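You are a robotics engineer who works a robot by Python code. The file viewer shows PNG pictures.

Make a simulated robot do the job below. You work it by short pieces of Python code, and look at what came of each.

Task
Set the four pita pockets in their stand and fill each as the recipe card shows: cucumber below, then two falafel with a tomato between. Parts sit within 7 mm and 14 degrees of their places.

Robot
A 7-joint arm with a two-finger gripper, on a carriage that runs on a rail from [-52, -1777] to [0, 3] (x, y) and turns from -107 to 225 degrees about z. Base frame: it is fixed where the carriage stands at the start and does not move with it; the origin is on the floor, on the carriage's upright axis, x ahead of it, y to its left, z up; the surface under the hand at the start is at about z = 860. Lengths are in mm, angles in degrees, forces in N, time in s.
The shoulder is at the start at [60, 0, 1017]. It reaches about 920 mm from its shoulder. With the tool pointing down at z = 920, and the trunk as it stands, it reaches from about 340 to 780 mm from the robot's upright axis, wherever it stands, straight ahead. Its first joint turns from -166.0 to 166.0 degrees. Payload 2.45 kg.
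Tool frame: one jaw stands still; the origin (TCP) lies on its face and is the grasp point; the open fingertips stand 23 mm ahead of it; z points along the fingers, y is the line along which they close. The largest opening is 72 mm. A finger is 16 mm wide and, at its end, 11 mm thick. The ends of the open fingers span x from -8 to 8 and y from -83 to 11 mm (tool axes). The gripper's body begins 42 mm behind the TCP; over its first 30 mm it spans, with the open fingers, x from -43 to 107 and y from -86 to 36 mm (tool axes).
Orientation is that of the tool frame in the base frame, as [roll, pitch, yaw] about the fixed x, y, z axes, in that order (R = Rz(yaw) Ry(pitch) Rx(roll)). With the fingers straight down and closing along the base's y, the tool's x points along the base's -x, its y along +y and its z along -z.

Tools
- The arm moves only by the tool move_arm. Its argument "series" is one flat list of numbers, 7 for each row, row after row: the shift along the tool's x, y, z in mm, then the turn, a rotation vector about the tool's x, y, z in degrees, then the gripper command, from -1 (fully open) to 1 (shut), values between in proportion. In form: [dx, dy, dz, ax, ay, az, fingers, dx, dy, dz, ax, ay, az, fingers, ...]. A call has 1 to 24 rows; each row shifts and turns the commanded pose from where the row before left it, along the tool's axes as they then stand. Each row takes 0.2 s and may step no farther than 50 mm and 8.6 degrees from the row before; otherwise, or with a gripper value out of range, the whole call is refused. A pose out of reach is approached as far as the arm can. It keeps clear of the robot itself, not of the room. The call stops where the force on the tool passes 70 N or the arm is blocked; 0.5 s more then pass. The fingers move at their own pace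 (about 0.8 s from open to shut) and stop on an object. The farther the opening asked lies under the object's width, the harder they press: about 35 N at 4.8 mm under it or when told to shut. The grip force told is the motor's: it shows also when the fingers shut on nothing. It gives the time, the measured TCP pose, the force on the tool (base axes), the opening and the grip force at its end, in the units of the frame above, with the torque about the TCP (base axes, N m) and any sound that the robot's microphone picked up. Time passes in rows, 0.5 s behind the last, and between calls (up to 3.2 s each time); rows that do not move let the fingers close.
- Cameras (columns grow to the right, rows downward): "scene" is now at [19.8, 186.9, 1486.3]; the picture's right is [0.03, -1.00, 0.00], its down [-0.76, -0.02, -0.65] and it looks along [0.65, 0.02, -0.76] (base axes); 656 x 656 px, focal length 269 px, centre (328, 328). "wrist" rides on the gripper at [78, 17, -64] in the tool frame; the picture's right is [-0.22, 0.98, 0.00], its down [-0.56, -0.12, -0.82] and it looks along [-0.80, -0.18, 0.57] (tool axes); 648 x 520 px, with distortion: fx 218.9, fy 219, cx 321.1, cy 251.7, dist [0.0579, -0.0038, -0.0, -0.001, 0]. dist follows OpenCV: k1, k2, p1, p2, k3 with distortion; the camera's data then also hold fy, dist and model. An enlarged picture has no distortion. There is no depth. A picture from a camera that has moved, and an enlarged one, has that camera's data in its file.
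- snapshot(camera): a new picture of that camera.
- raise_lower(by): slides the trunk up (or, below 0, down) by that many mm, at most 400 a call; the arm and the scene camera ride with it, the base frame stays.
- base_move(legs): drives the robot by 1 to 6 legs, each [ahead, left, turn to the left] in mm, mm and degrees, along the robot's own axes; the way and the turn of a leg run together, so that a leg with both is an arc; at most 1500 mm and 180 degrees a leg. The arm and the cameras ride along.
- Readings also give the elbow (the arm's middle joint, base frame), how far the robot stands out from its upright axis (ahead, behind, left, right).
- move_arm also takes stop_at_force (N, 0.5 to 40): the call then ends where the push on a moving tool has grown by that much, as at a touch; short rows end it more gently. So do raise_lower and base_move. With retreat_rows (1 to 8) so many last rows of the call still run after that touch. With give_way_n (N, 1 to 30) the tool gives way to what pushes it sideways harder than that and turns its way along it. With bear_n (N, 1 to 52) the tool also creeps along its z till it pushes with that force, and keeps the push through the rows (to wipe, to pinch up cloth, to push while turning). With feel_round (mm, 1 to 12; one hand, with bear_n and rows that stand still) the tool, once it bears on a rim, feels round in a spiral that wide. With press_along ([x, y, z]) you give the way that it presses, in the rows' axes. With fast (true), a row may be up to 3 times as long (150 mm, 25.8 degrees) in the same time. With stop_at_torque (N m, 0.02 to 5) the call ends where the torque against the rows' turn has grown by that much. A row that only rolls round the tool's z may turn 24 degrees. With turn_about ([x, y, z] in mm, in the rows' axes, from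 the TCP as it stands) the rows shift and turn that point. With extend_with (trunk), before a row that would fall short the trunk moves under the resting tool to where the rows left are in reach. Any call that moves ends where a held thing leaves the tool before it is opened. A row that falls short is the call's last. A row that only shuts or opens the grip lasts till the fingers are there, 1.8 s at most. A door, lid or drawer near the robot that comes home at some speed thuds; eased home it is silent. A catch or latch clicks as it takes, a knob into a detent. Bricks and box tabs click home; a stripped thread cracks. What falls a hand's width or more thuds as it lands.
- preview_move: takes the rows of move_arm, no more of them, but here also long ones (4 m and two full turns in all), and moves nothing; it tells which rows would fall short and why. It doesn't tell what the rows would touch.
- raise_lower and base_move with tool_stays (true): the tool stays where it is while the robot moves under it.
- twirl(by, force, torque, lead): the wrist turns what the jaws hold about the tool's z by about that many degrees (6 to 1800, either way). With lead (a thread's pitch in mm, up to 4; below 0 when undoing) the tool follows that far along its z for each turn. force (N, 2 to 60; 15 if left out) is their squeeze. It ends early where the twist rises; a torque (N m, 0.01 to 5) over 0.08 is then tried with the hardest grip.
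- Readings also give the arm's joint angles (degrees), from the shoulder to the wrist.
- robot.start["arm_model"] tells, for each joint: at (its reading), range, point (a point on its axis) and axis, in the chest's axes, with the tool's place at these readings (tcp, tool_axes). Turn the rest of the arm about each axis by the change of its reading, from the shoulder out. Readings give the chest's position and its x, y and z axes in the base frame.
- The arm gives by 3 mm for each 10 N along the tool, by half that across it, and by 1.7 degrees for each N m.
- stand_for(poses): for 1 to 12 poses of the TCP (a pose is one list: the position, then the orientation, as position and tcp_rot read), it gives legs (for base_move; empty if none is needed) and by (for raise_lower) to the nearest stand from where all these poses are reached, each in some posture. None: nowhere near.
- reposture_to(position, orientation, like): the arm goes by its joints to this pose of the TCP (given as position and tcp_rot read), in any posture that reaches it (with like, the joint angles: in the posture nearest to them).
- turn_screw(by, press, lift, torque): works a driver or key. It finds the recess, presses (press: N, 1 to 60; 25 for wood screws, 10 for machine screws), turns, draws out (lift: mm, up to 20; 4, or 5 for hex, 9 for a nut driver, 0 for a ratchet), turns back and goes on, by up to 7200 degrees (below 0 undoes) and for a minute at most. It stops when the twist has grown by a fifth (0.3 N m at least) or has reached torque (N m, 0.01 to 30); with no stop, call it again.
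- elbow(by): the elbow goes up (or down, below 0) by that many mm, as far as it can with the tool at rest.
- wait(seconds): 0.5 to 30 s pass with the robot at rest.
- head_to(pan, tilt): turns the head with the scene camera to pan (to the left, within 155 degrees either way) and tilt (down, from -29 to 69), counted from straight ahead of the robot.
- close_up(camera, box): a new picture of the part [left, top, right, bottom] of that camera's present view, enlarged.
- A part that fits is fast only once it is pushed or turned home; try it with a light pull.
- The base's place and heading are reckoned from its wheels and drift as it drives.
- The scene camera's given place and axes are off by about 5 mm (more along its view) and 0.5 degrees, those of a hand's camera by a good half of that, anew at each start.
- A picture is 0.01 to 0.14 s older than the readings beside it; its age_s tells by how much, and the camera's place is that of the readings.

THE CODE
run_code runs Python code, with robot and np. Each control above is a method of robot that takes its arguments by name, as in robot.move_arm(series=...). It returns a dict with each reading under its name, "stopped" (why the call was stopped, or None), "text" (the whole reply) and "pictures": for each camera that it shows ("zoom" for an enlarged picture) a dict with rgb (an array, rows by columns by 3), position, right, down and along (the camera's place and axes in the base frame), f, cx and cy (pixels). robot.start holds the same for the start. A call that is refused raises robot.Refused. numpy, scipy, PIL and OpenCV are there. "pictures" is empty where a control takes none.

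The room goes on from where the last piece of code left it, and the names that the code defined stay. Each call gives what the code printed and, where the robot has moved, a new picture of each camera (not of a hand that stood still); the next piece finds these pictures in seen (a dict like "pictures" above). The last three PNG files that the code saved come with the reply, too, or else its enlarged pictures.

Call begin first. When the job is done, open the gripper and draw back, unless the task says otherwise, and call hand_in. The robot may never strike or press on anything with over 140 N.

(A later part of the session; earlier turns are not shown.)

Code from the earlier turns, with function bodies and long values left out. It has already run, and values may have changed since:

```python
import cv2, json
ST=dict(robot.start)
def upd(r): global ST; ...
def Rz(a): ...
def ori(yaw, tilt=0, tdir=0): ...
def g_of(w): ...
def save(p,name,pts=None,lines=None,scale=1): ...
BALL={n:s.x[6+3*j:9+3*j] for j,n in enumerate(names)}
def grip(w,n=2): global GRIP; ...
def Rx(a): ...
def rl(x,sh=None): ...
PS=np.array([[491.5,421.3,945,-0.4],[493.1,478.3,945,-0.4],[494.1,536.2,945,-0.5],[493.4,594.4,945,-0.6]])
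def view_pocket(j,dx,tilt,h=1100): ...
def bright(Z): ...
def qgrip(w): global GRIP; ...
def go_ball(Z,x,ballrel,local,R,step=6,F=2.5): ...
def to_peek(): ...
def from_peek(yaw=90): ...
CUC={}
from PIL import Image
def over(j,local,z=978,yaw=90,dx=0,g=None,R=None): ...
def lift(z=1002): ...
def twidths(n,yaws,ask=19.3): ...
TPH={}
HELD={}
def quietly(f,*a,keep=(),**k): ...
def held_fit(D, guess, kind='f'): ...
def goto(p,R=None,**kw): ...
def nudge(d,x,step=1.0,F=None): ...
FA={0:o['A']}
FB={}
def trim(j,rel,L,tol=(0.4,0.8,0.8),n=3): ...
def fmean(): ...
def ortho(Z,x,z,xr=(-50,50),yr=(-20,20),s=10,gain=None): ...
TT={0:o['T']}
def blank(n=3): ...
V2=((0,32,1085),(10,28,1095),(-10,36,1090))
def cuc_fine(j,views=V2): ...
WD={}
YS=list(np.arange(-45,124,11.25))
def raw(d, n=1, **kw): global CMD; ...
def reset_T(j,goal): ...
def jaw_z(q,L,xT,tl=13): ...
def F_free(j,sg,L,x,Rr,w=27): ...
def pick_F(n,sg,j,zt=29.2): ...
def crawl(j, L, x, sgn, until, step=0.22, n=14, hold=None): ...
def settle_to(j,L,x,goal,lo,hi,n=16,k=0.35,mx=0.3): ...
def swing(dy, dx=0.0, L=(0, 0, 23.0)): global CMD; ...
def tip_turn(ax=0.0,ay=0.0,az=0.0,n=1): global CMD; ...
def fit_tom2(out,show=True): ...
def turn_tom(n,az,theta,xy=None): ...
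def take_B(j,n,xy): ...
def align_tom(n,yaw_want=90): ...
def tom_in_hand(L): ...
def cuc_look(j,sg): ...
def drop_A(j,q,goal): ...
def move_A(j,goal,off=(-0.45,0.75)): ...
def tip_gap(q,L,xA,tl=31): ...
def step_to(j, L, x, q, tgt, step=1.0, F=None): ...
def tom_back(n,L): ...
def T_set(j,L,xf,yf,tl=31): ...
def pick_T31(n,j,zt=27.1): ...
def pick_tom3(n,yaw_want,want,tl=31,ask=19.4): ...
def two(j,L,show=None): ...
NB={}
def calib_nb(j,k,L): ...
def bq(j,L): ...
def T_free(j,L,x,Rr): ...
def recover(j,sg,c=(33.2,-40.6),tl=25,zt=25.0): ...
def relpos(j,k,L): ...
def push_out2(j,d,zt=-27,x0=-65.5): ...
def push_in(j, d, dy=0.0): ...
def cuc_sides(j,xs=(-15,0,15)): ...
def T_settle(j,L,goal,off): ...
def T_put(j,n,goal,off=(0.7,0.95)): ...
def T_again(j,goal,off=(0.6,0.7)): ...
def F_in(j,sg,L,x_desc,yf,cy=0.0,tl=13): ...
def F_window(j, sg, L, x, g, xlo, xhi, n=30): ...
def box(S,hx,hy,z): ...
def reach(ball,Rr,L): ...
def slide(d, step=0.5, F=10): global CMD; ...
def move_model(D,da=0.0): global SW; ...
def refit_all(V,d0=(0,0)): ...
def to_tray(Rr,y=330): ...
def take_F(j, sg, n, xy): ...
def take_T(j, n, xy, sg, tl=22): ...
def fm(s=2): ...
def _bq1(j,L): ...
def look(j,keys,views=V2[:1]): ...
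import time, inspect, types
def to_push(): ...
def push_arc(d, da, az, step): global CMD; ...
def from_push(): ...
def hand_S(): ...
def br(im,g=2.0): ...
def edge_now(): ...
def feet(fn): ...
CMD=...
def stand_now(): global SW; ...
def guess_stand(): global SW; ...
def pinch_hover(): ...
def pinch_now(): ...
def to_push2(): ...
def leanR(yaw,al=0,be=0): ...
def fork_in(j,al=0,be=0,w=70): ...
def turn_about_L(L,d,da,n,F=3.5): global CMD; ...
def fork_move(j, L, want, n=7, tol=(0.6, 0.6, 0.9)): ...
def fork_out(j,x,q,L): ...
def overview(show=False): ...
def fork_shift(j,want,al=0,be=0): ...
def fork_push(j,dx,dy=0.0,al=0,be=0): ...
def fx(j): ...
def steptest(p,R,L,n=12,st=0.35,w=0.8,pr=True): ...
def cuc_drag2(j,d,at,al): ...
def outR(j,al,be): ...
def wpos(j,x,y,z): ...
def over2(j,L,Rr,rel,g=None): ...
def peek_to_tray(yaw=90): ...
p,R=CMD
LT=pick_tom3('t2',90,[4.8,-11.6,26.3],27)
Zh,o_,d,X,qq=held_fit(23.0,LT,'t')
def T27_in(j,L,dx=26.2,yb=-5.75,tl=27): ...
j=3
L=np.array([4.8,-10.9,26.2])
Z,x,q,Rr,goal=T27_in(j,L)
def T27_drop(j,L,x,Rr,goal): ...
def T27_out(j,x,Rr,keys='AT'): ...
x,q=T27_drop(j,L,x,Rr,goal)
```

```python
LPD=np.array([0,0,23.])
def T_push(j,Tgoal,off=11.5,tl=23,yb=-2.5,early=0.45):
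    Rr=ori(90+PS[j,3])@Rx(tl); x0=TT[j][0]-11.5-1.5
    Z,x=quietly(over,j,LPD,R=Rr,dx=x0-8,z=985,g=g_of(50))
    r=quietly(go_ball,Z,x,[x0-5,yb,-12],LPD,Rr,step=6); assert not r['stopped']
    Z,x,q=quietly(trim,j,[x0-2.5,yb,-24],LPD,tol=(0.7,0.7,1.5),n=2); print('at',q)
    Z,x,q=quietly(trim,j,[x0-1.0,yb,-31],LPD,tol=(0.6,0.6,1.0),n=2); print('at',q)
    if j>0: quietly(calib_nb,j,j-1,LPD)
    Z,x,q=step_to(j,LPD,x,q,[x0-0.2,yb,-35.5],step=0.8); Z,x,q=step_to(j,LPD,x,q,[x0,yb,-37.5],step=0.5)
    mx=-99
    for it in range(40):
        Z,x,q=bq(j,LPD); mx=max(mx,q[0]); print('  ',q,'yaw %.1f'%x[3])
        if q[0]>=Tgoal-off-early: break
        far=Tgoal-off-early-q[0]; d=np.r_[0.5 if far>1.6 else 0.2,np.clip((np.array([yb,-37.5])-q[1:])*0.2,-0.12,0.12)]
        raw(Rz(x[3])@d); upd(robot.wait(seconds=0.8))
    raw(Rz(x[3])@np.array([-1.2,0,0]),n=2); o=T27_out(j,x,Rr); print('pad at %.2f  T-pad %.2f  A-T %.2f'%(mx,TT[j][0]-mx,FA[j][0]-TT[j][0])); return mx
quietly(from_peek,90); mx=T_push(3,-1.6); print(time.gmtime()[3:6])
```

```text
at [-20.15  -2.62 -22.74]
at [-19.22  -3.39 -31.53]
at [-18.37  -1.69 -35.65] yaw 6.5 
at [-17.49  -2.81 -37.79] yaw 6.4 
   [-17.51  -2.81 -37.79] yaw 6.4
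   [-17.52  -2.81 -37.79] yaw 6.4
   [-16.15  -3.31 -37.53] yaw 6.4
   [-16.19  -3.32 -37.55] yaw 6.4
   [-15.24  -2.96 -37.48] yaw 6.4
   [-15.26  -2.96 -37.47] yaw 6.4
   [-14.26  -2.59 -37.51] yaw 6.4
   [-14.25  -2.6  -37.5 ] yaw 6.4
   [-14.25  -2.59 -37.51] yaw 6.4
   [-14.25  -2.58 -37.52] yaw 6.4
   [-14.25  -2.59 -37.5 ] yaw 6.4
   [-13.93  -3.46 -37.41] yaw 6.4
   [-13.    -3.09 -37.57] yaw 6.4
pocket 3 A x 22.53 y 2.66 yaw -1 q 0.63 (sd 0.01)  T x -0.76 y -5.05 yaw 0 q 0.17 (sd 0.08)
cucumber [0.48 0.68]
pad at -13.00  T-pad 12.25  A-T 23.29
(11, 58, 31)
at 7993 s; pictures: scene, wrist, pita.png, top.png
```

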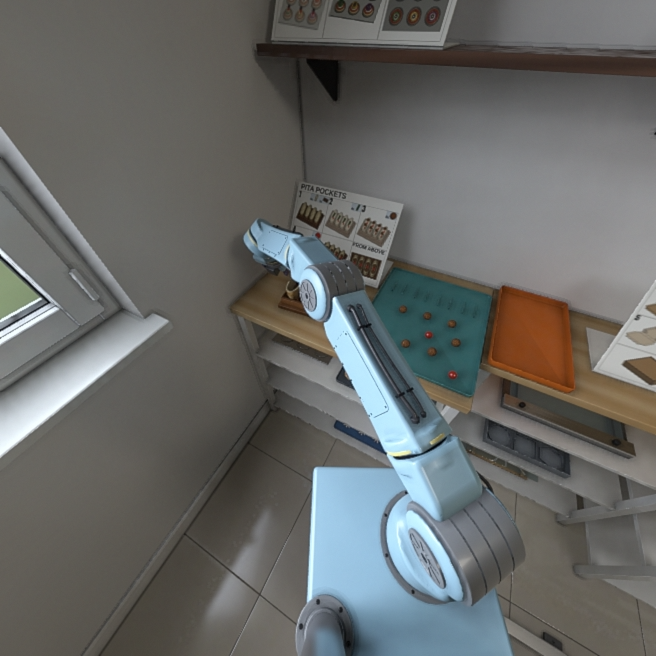

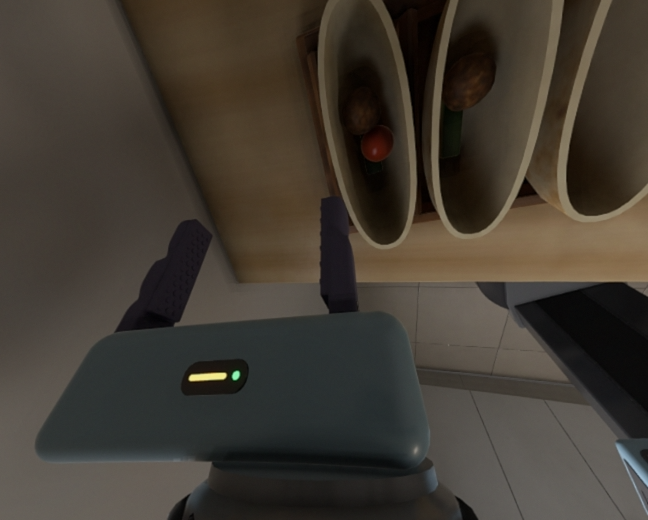

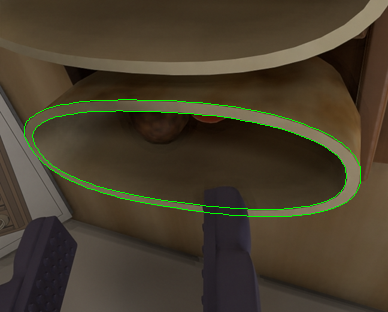

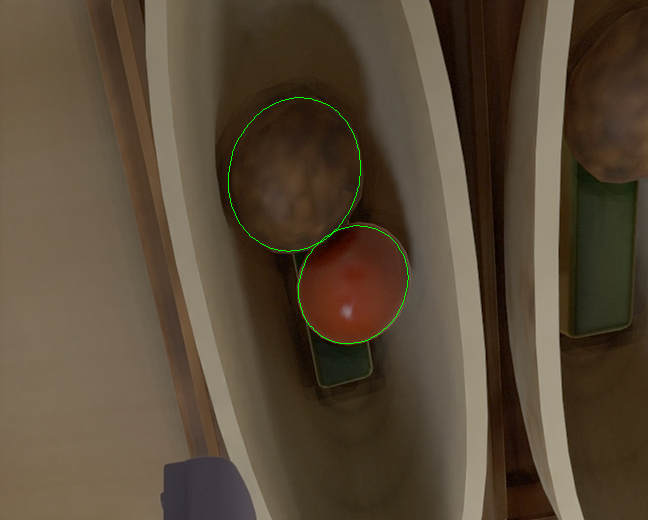

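```python
src_=inspect.getsource(T_push).replace("0.5 if far>1.6 else 0.2","0.45 if far>2.0 else 0.16").replace("x0=TT[j][0]-11.5-1.5","x0=TT[j][0]-12.25-1.2"); exec(src_)
quietly(from_peek,90); mx=T_push(3,0.4,off=12.25); print(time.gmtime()[3:6])
```

```text
at [-16.65  -2.52 -23.28]
at [-15.34  -2.65 -31.56]
at [-14.64  -2.35 -35.34] yaw 6.5 
at [-14.17  -2.74 -38.69] yaw 6.7 
   [-14.16  -2.74 -38.69] yaw 6.7
   [-14.16  -2.72 -38.62] yaw 6.7
   [-13.27  -2.45 -38.52] yaw 6.6
   [-13.24  -2.42 -37.48] yaw 6.6
   [-13.21  -2.42 -37.48] yaw 6.6
   [-13.24  -2.42 -37.48] yaw 6.6
   [-13.24  -2.42 -37.48] yaw 6.6
   [-12.32  -2.13 -37.38] yaw 6.5
   [-12.34  -2.12 -37.38] yaw 6.5
   [-12.36  -2.1  -37.39] yaw 6.5
   [-12.34  -2.12 -37.38] yaw 6.5
   [-12.33  -2.12 -37.38] yaw 6.5
   [-12.33  -2.12 -37.38] yaw 6.5
   [-12.06  -3.08 -37.48] yaw 6.5
pocket 3 A x 22.55 y 2.69 yaw -1 q 0.62 (sd 0.02)  T x 0.08 y -5.22 yaw 0 q 0.18 (sd 0.08)
cucumber [0.48 0.73]
pad at -12.06  T-pad 12.14  A-T 22.47
(12, 4, 3)
at 8035 s; pictures: scene, wrist, pita.png, top.png
```

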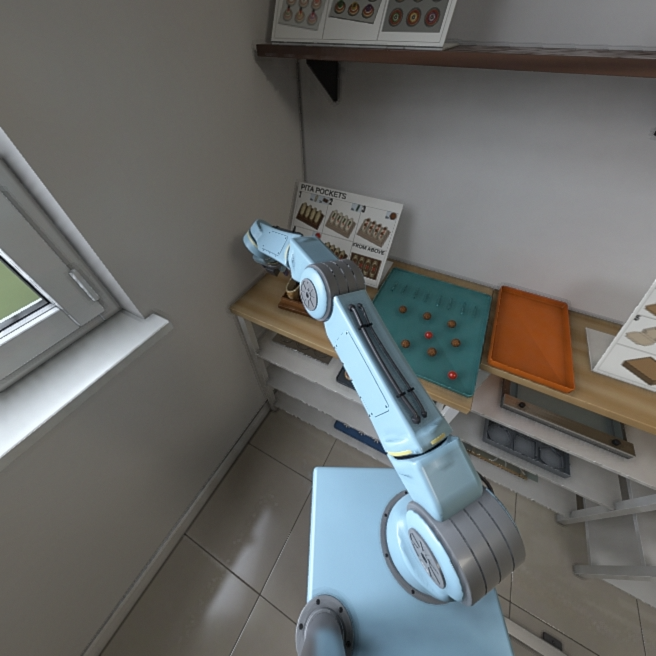

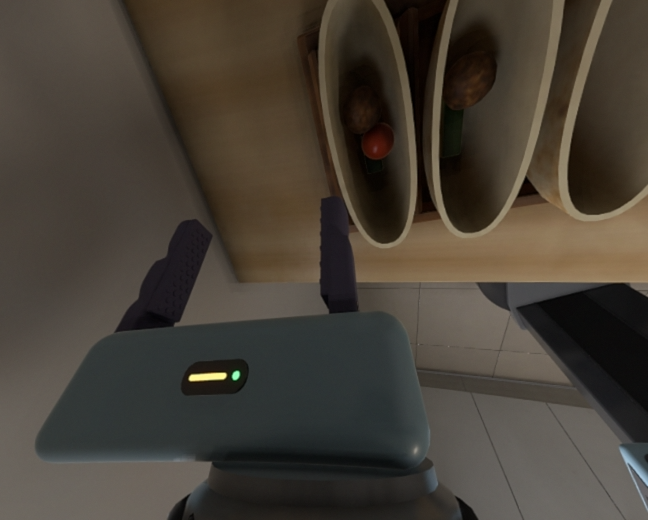

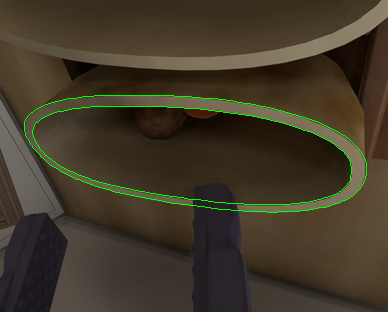

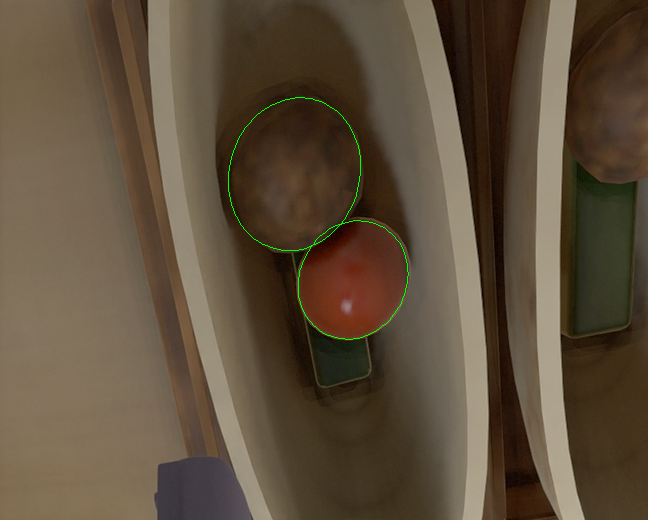

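```python
peek_to_tray(90); j=3; sg=-1; L=pick_F('f6',sg,j); print(L,HELD['cy'],HELD['lean'])
Z,x,q,Rr,g=F_in(j,sg,L,-22.9,2.9,cy=HELD['cy']); print(g,QUAL,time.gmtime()[3:6]); save(bright(Z),'a.png',lines=rl(x))
```

```text
HELD f6 w 23.1 gf 13.0 L [ -2.9  -11.91  29.  ] z est [28.1 29.9] q 0.01 corr 0.62 lean x,y [ 0.8 -0.5] corner off -0.4
after a jog [ -1.79 -11.5   27.87] q 0.01 23.1 13.1
[ -2.35 -11.71  28.44] -0.40850975906629117 [ 0.77 -0.54]
descend at [-22.9    2.33] to z -34.01
at [-23.52   2.45 -20.73]
at [-22.92   1.88 -27.87]
at [-23.14   2.33 -30.5 ] yaw 6.5 
at [-22.38   2.3  -35.05] yaw 5.9 
[0.5 0.  0.4] [-26.4, 69.0, 3.7, 41.6, -34.4, 71.7, -58.5] 13.1
[-22.9    2.33 -34.01] (251, 0.13150805985020567) (12, 6, 5)
at 8069 s; pictures: scene, wrist, h.png, pita.png, a.png
```

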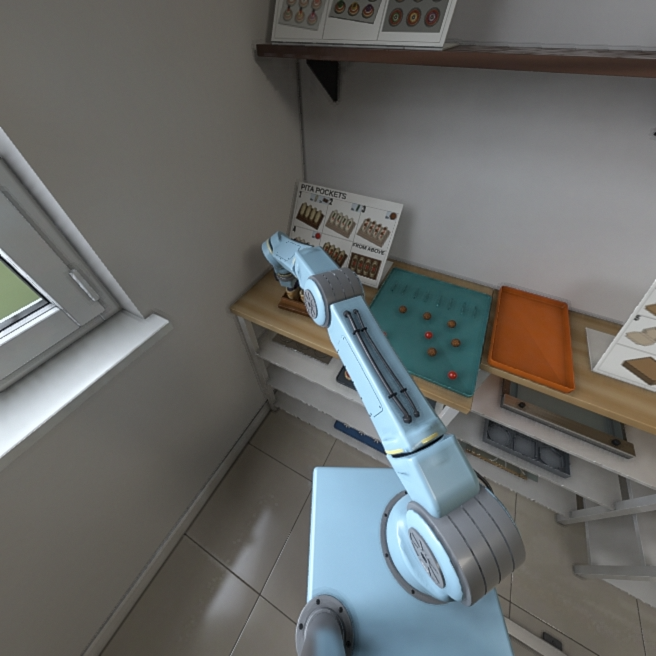

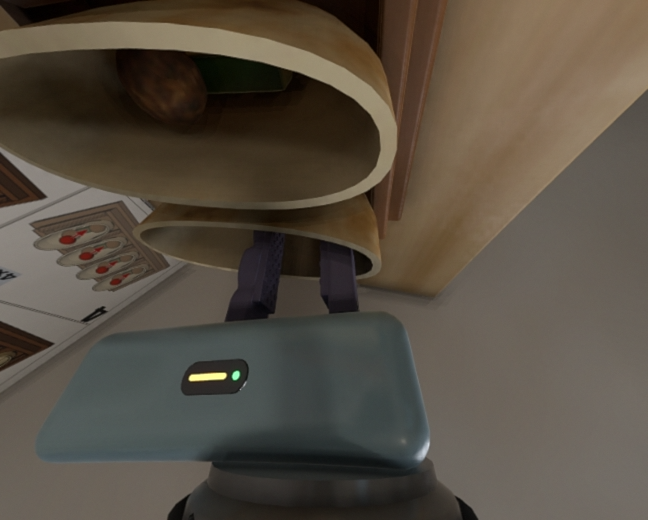

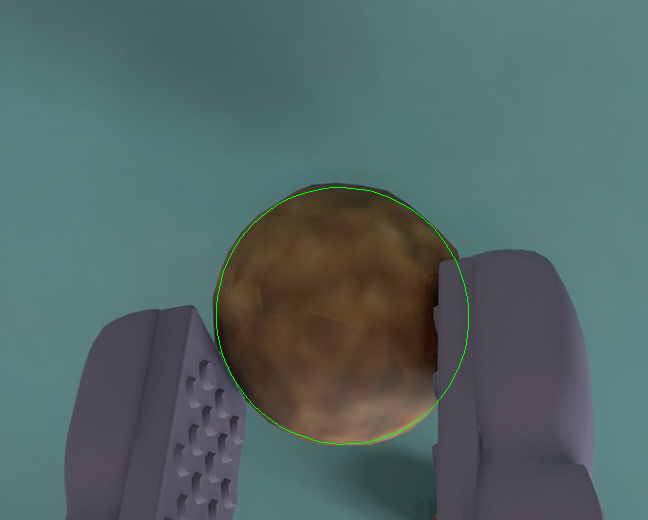

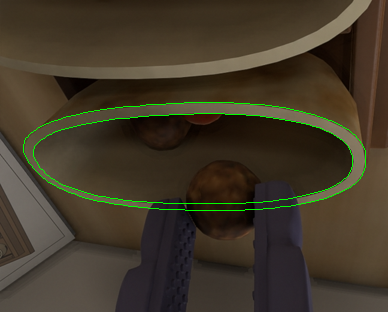

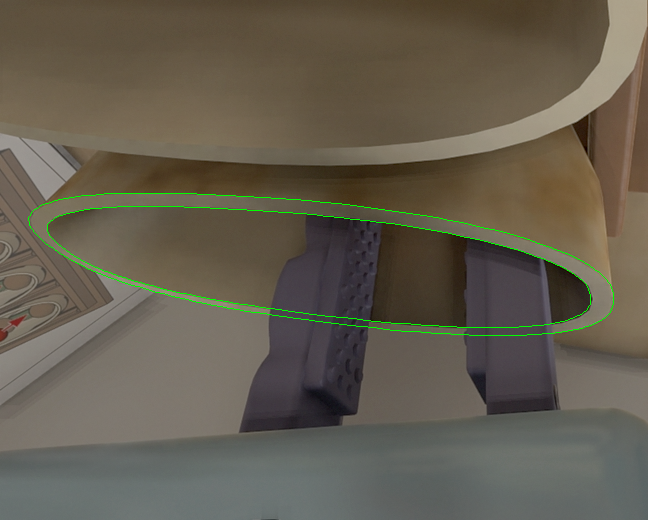

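```python
print(NB, PS[3,3]-PS[2,3]); print(relpos(3,2,L)[2:])
raw([0,0,0.7]); upd(robot.wait(seconds=0.8)); print(relpos(3,2,L)[2:])
Z,x,q,ok=F_window(j,sg,L,x,g,21.75,22.25,n=30); print(ok,q,'jaw z %.2f'%jaw_z(q,L,TT[j][0]),fmean(),relpos(3,2,L)[2:])
```

```text
{} 4.52748170350958
(array([-22.36,   2.33, -35.01]), array([-1.45, 57.61,  0.13]), np.float64(3.648674302636493))
(array([-22.37,   2.32, -35.01]), array([-1.44, 57.59,  0.15]), np.float64(3.6337914599947885))
   [-22.37   2.32 -35.01] yaw 5.9
   [-23.38   1.72 -33.94] yaw 5.7
   [-22.85   2.07 -33.64] yaw 5.7
   [-22.86   2.1  -33.67] yaw 5.7
   [-22.86   2.09 -33.66] yaw 5.7
   [-22.86   2.08 -33.66] yaw 5.7
   [-21.87   2.37 -33.77] yaw 5.6
True [-21.87   2.37 -33.77] jaw z -24.11 [ 0.2  0.4 -0.7] (array([-21.87,   2.35, -33.76]), array([-1.46, 57.76,  0.06]), np.float64(3.3926402022698516))
at 8079 s; pictures: scene, wrist, 13109_zoom.png, 13112_zoom.png, 13114_zoom.png
```

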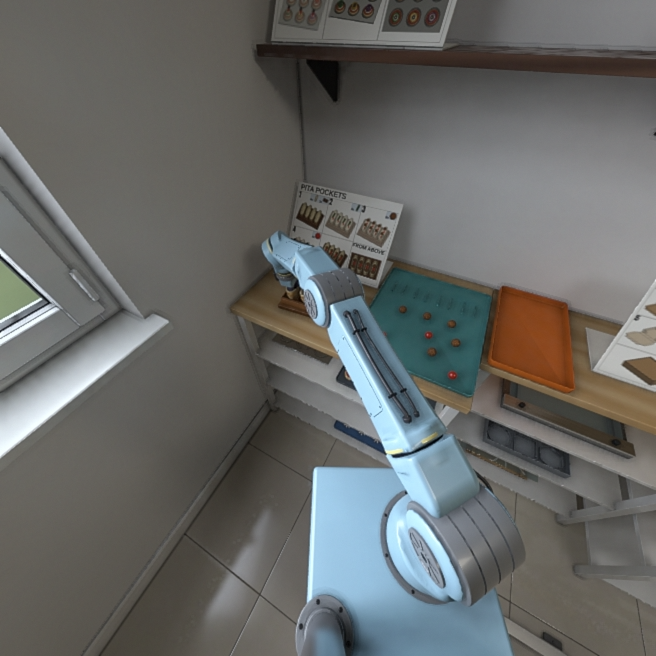

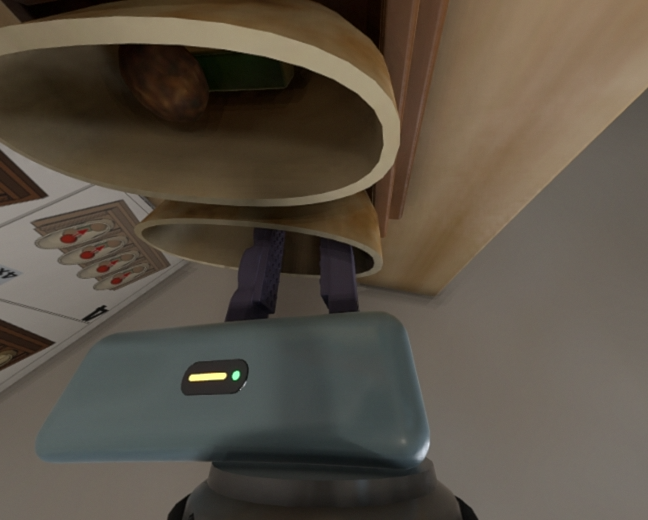

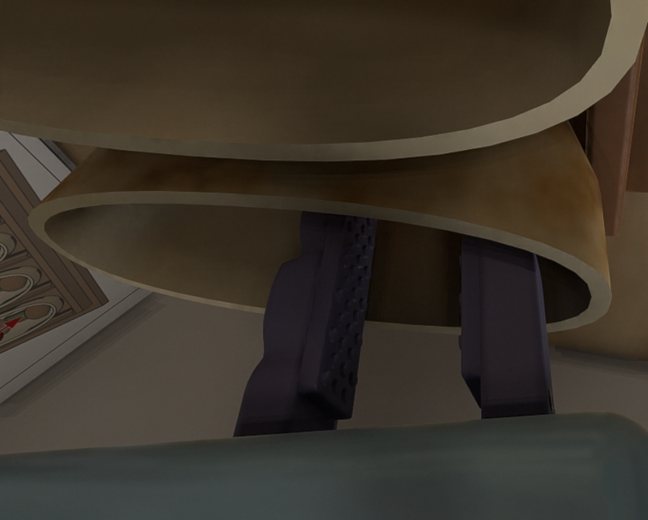

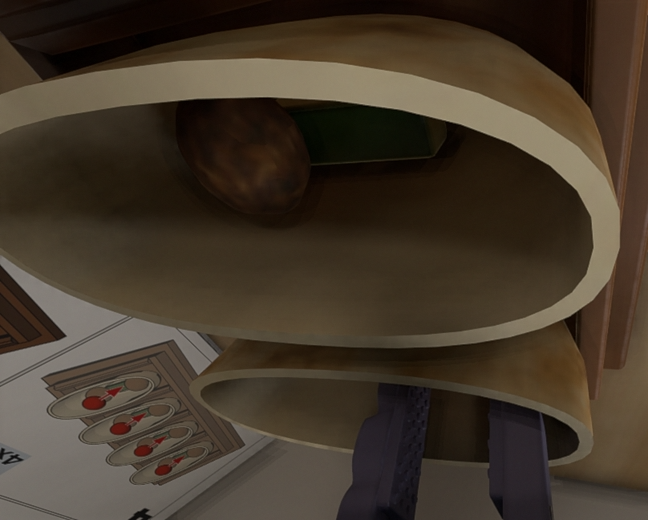

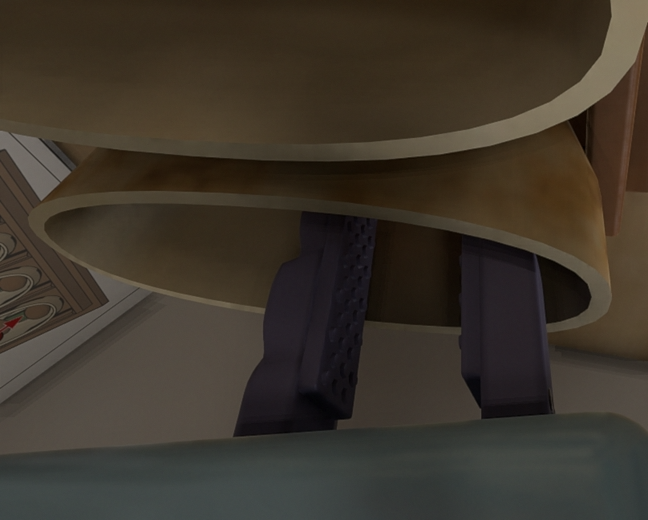

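```python
q=F_free(j,sg,L,x,Rr); FB[j]=np.array([q[0]+0.12,q[1]+0.5,0,0]); o=look(j,'ABT',V2[:2]); print(o,PS[3],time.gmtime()[3:6])
```

```text
released at [-21.89   2.38 -33.74]
pocket 3 A x 22.51 y 2.63 yaw -1 q 0.62 (sd 0.01)  B x -21.68 y 2.33 yaw 1 q 0.73 (sd 0.03)  T x 0.40 y -5.33 yaw 0 q 0.15 (sd 0.11)
{'A': array([22.51,  2.63, -0.52,  0.62]), 'B': array([-21.68,   2.33,   1.08,   0.73]), 'T': array([ 0.4 , -5.33,  0.  ,  0.15])} [566.52 597.76 945.     5.78] (12, 8, 26)
at 8090 s; pictures: scene, wrist, top.png
```

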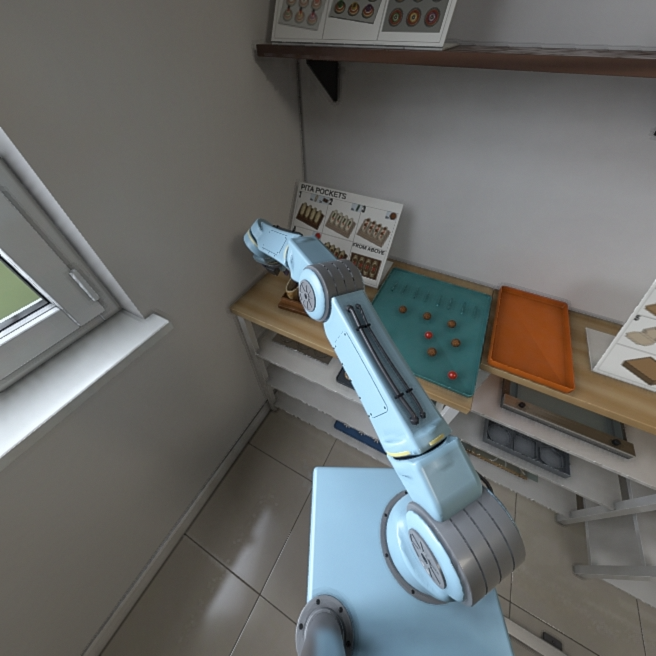

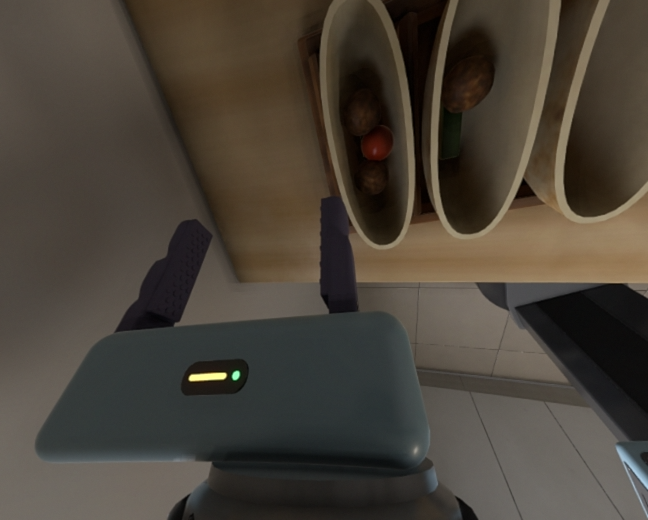

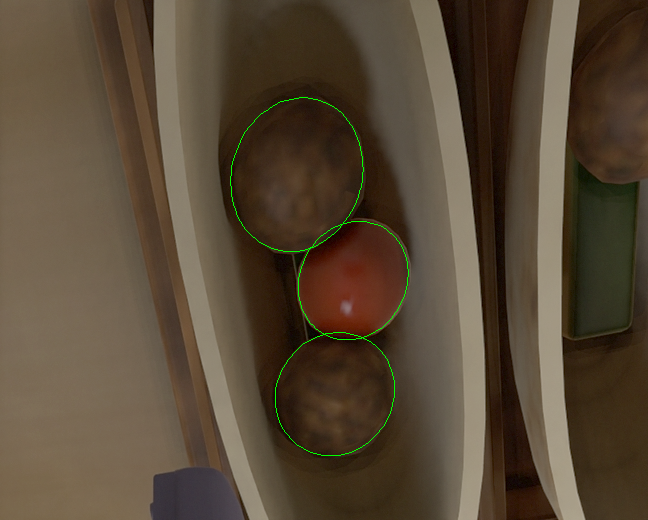

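```python
quietly(from_peek,90); cuc_drag2(2,2.4,-15,14); cuc_drag2(1,2.2,-5,14); cuc_drag2(0,2.8,-5,14); quietly(to_peek)
print(cuc_fine(0,V2[:2]),cuc_fine(1,V2[:2])); c_=CUC[2][0]; print(cuc_look(2,-1)); FA[2][0]+=CUC[2][0]-c_; o=look(2,'A',V2[:2]); print(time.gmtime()[3:6])
```

```text
[-17.87   0.29 -39.52]
[-16.63   0.7  -47.01]
[-14.29   0.63 -46.98] [0.1, 0.4, 1.6]
[ -7.52  -0.83 -39.41]
[ -4.85   0.2  -47.01]
[ -2.15  -0.01 -46.94] [0.1, 0.3, 0.8]
[ -6.58  -0.63 -39.47]
[ -6.29  -0.52 -46.86]
[ -3.7   -0.54 -46.84] [-1.2, 0.1, 2.7]
cucumber ends [[-22.5, 22.9], [-22.55, 23.0]] centre 0.21
cucumber ends [[-20.8, 24.45], [-20.85, 24.6]] centre 1.85
[-22.52  22.95] [-20.82  24.53]
[1.68 1.58]
pocket 2 A x 21.38 y -2.28 yaw -0 q 0.77 (sd 0.01)
(12, 12, 28)
at 8161 s; pictures: scene, wrist, pita.png, a.png, top.png
```

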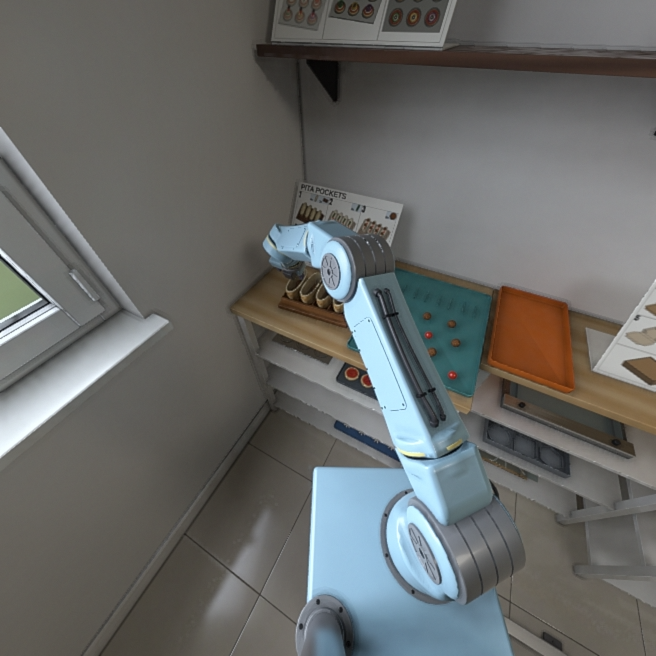

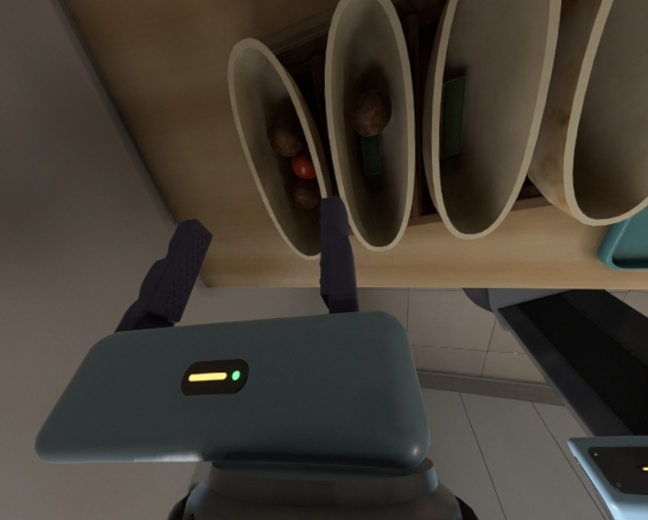

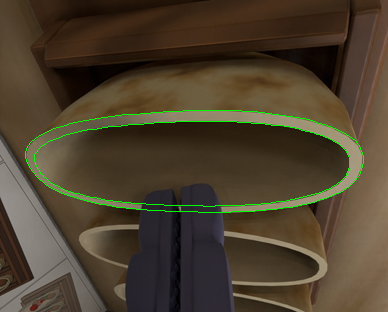

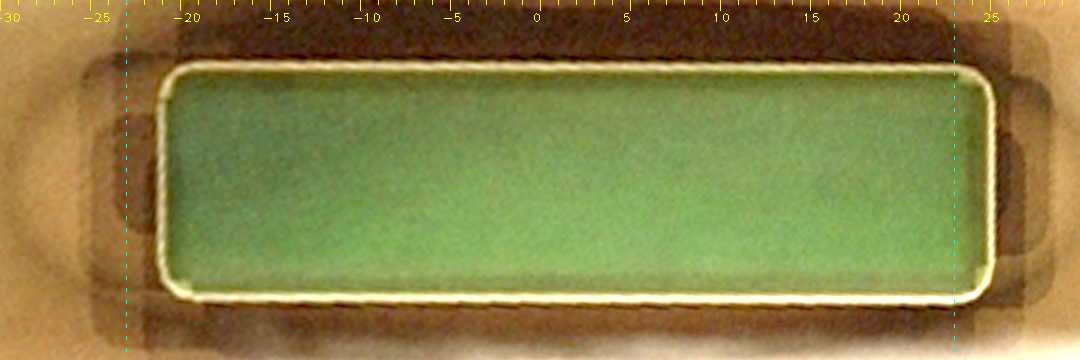

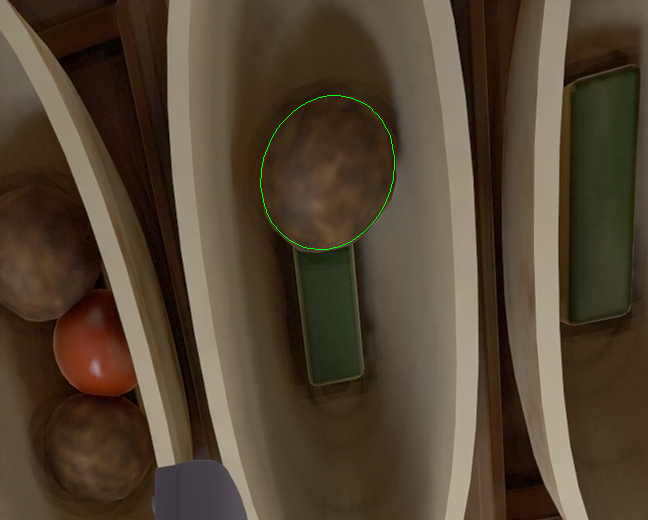

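```python
quietly(from_peek,90); cuc_drag2(2,-1.0,-13,14); cuc_drag2(1,-1.6,-5,14); quietly(to_peek)
print(cuc_fine(1,V2[:2])); c_=CUC[2][0]; print(cuc_look(2,-1)); FA[2][0]+=CUC[2][0]-c_; o=look(2,'A',V2[:2]); print(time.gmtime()[3:6])
```

```text
[-15.44   0.27 -39.23]
[-13.63   0.59 -47.02]
[-14.21   1.28 -47.08] [-0.8, 0.4, 2.3]
[ -7.    -0.81 -38.76]
[ -5.65  -0.54 -46.96]
[ -6.83  -0.45 -46.93] [0.9, 0.6, 2.0]
cucumber ends [[-22.75, 23.4], [-22.25, 23.0]] centre 0.35
[-22.5  23.2]
[1.33 1.38]
pocket 2 A x 21.22 y -2.30 yaw -0 q 0.78 (sd 0.01)
(12, 15, 12)
at 8211 s; pictures: scene, wrist, pita.png, a.png, top.png
```

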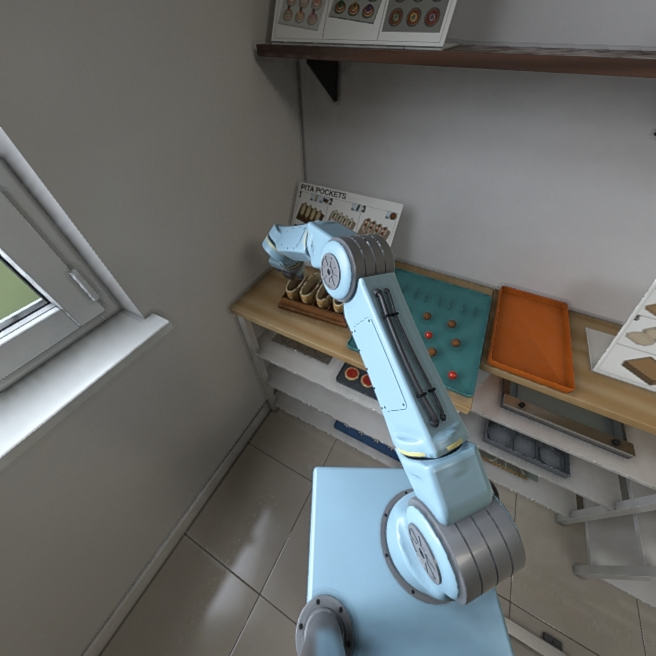

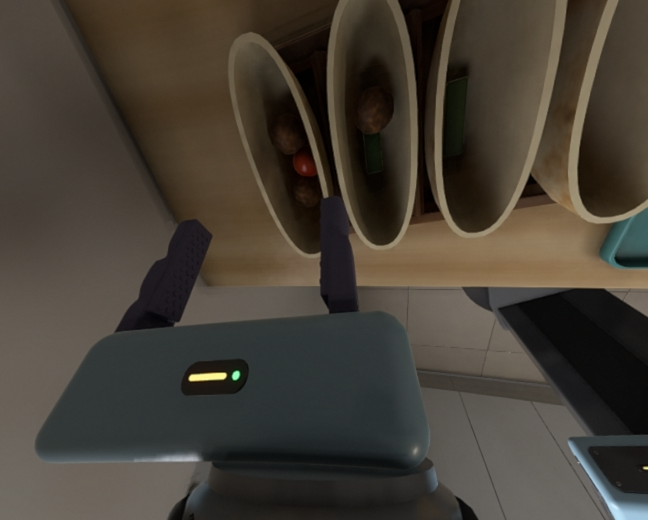

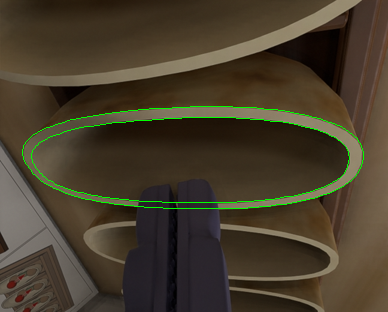

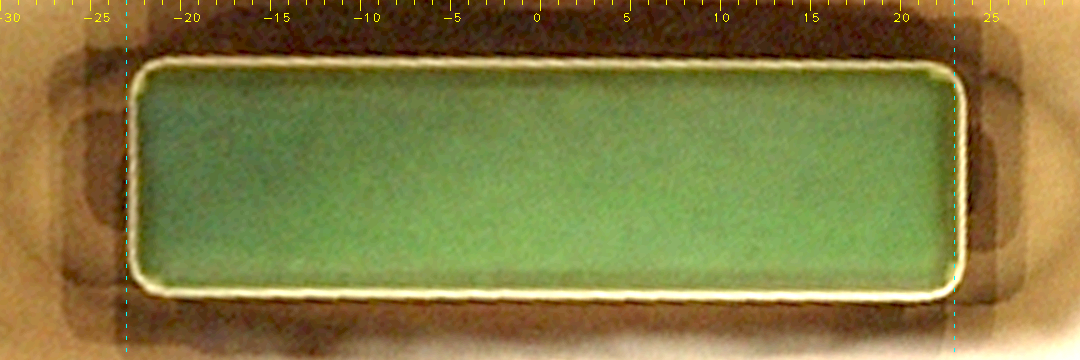

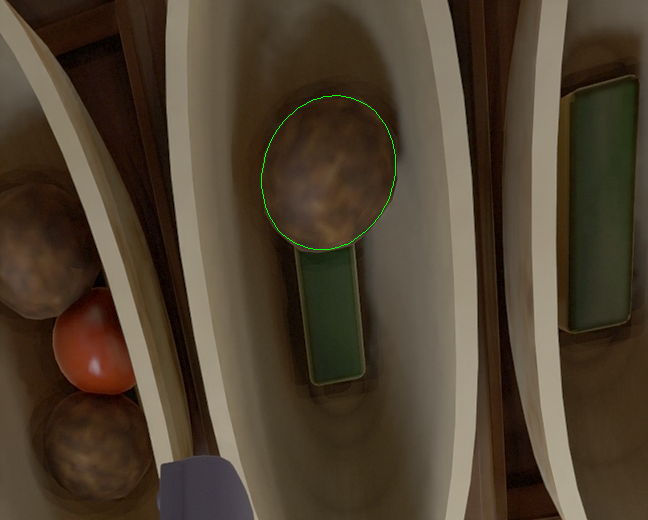

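```python
def A_regrip(j,al=20,be=8,lx=0.5):
    quietly(from_peek,0); Rr=outR(j,al,be); L=np.array([lx,-12.5,26.0]); c=np.r_[FA[j][:2]+[-0.2,0.8],-35.8]
    ax=Rz(PS[j,3]).T@Rr[:,2]; side=Rz(PS[j,3]).T@Rr[:,1]; c1=c+side*1.2
    quietly(goto,[530,min(PS[j,1],540),1020],Rr,gain=0.15,quiet=True,g=g_of(31))
    Z,x=quietly(over2,j,L,Rr,c1-ax*58,g_of(31))
    r=quietly(go_ball,Z,x,c1-ax*27+[0,1.5,0],L,Rr,step=6); assert not r['stopped']
    Z,x,q=quietly(trim,j,c1-ax*15+[0,0.7,0],L,tol=(0.5,0.7,0.8),n=4); print('pre',q,QUAL)
    Z,x,q=step_to(j,L,x,q,c1-ax*5,step=1.2,F=2.2); Z,x,q=step_to(j,L,x,q,c+side*0.5,step=0.6,F=2.2)
    if abs(q[2]-c[2])>0.6: Z,x,q=step_to(j,L,x,q,c+side*0.5,step=0.5,F=2.2)
    L=L+Rr.T@Rz(x[3])@(c-q); print('L',L); r=grip(22.4); assert r['grasp_force']>5 and r['width']>23.2; L[1]=-(r['width']+0.9)/2
    nudge([0,0,1.6],x,step=0.5); Z,x,q=bq(j,L); print(q,ST['width'],ST['grasp_force']); return Z,x,q,L,Rr
def A_settle(j,L,x,q,goal):
    g=np.r_[np.array(goal)+[-0.2,0.8],-35.1]
    nudge((g-q)*[0.8,0.8,0],x,step=0.5); upd(robot.wait(seconds=0.7))
    Z,x,q,ok=settle_to(j,L,x,g,g-[0.3,0.45,0.5],g+[0.3,0.4,0.6],n=30); print(ok,q,fmean(),ST['grasp_force'])
    if ok: drop_A(j,q,tuple(goal))
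    return ok,x,q
j=2; Z,x,q,L,Rr=A_regrip(2); ok,x,q=A_settle(2,L,x,q,[CUC[2][0]+22.0,2.4]); print(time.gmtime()[3:6])
```

```text
pre [ 17.14  -3.41 -21.18] (244, 0.10753125562652585)
at [ 20.28  -1.93 -30.78] yaw 2.3 
at [ 21.12  -1.69 -35.78] yaw 2.1 
L [  0.68 -12.61  26.01]
grip ask 22.4 -> 24.7 gf 19.4 F [-0.5, 1.0, -0.1] None
[ 20.7   -0.86 -34.31] 24.7 18.8
   [ 23.29   3.08 -33.81] yaw 2.4
   [ 22.85   2.68 -34.52] yaw 2.1
   [ 22.85   2.7  -34.47] yaw 2.1
   [ 23.8    3.08 -34.55] yaw 2.2
   [ 23.8    3.1  -34.52] yaw 2.2
   [ 22.89   2.64 -35.55] yaw 2.2
   [ 22.9    2.67 -34.55] yaw 2.2
   [ 22.46   3.55 -34.62] yaw 2.1
   [ 23.24   3.33 -34.99] yaw 2.1
True [ 23.24   3.33 -34.99] [ 0.3  0.2 -0.9] 19.1
pocket 2 A x 23.28 y 2.67 yaw -0 q 0.78 (sd 0.04)
cucumber [1.38 1.33] A rel 21.92 top-bq [ 0.04 -0.67]
(12, 18, 13)
at 8263 s; pictures: scene, wrist, pita.png, top.png
```

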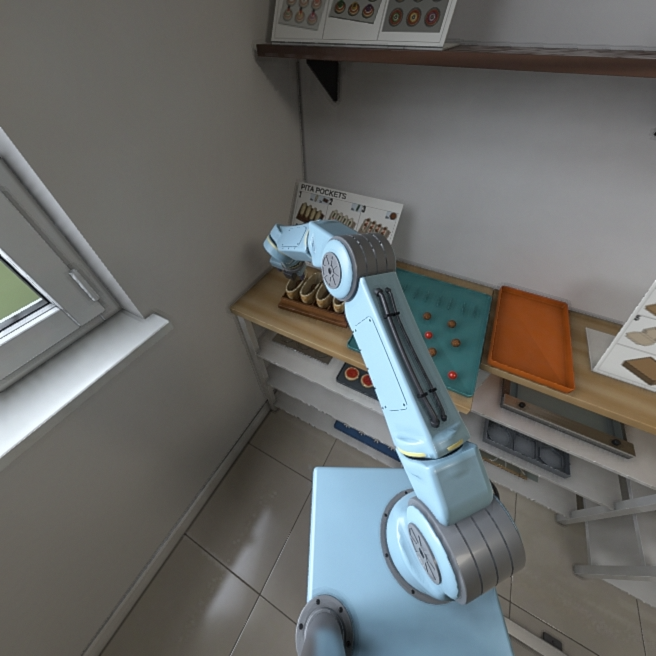

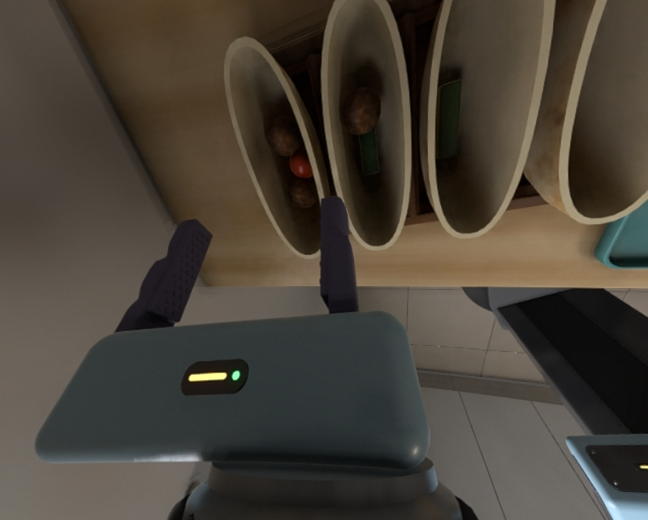

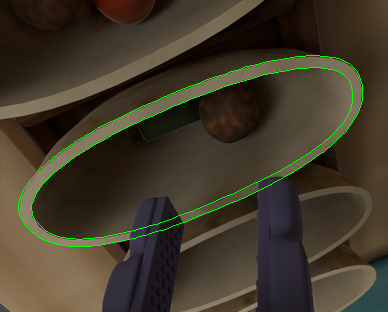

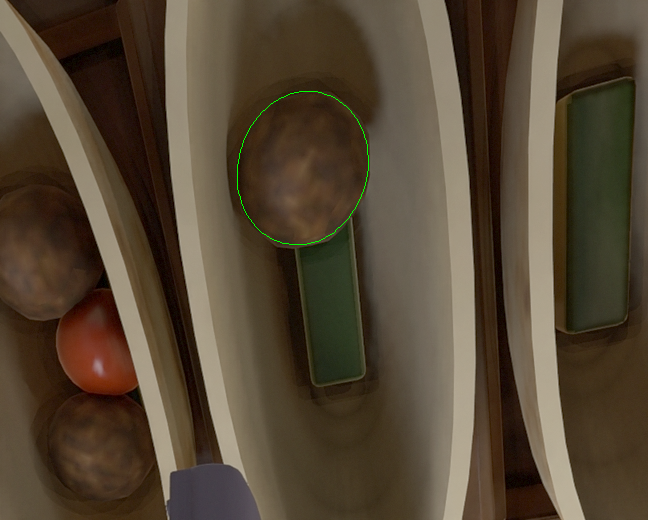

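```python
ims=[]
for j in (2,1,0):
    Z,x=quietly(view_pocket,j,*V2[0]); PS[j,:2]=x[:2]; PS[j,3]=x[3]; im=np.ascontiguousarray(ortho(Z,x,-50.4,xr=(-30,30),yr=(-10,10),s=14))
    for y in (-6.5,6.5): cv2.line(im,(0,int((10-y)*14)),(840,int((10-y)*14)),(255,0,255),1)
    ims.append(im)
Image.fromarray(np.concatenate(ims,0)).save('a.png')
peek_to_tray(90); WD['t1']=quietly(twidths,'t1',[float(y) for y in YS[4:13][::-1]]); print(TPH['t1'],BALL['t1'],fit_tom2(WD['t1'])); blank(2); print(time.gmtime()[3:6])
```

```text
(rms, tilt, azimuth, offset) [(0.09, 0, 30.0, 0.07), (0.39, 36.4, 29.0, -0.45), (0.51, 90, 52.0, 0.34), (0.67, 64.9, 143.0, -1.06)]
   meas [23.  21.8 22.2 22.9 22.9 21.8 22.4 23.1 23. ]
   best [22.8 21.8 22.2 23.  22.8 21.8 22.2 23.  22.8]
   next [23.2 22.1 23.2 23.7 23.3 22.  22.3 23.4 23.7]
6.399238120893833 [513.49 261.88 874.8 ] (0.09, 0, 30.0, 0.07)
(12, 19, 59)
at 8316 s; pictures: scene, wrist, a.png, z0.png, z1.png
```

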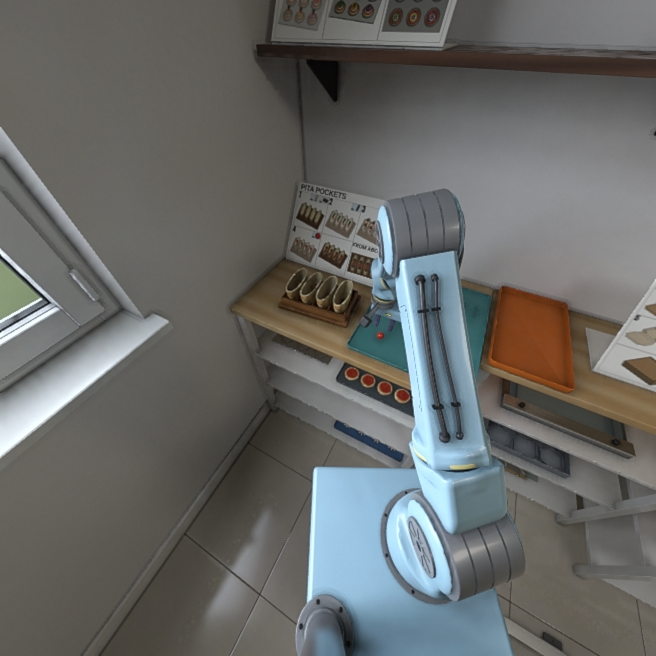

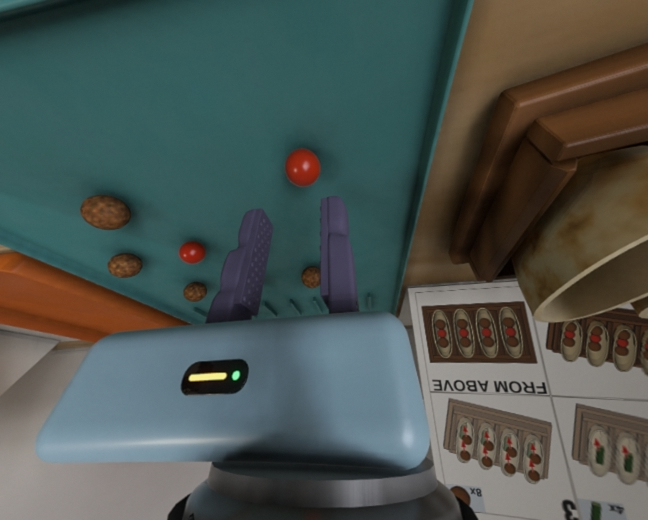

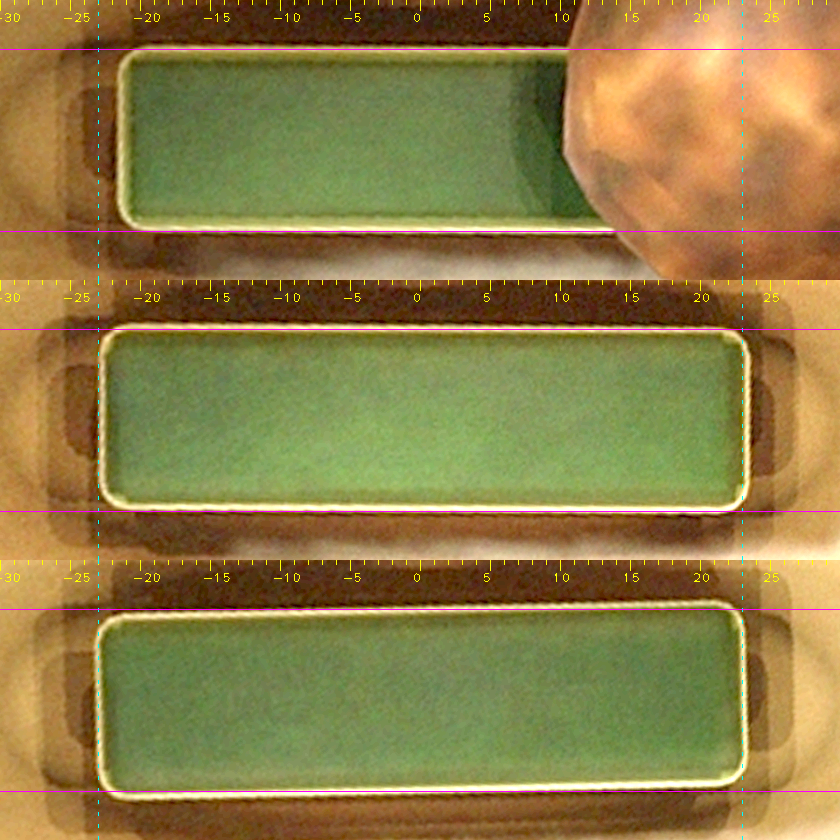

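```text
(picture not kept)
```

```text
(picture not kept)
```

```python
p,R=CMD; quietly(goto,[p[0],p[1],975],R,step=15,gain=0.1,quiet=True)
LT=pick_tom3('t3',85,[4.8,-11.6,26.3],27); print(LT,ST['joint angles'],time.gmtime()[3:6])
Zh,o_,d,X,qq=held_fit(23.0,LT,'t'); save(bright(Zh),'h.png'); print(X,qq); blank(2)
```

```text
ball [583.88 124.28 874.35] D 23.14 q 0.013
pre [  5.56 -14.53  32.34] q 0.02
pre [  4.16 -12.71  26.82] q 0.02
pre [  5.02 -11.71  27.54] q 0.02
pre [  5.03 -11.98  26.18] q 0.02
grip ask 19.4 -> 21.4 gf 16.8 F [-0.1, 0.0, -0.2] None
HELD t3 w 21.4 gf 17.6 L [  4.91 -11.45  26.34] [  4.93 -11.44  26.29] q 0.02 0.02
[  4.92 -11.44  26.31] [-8.1, 40.8, -21.7, 117.6, -11.8, 0.6, -46.0] (12, 20, 49)
[29.24 -8.06 -0.51] 0.25039941320467035
at 8333 s; pictures: scene, wrist, h.png, z0.png, z1.png
```

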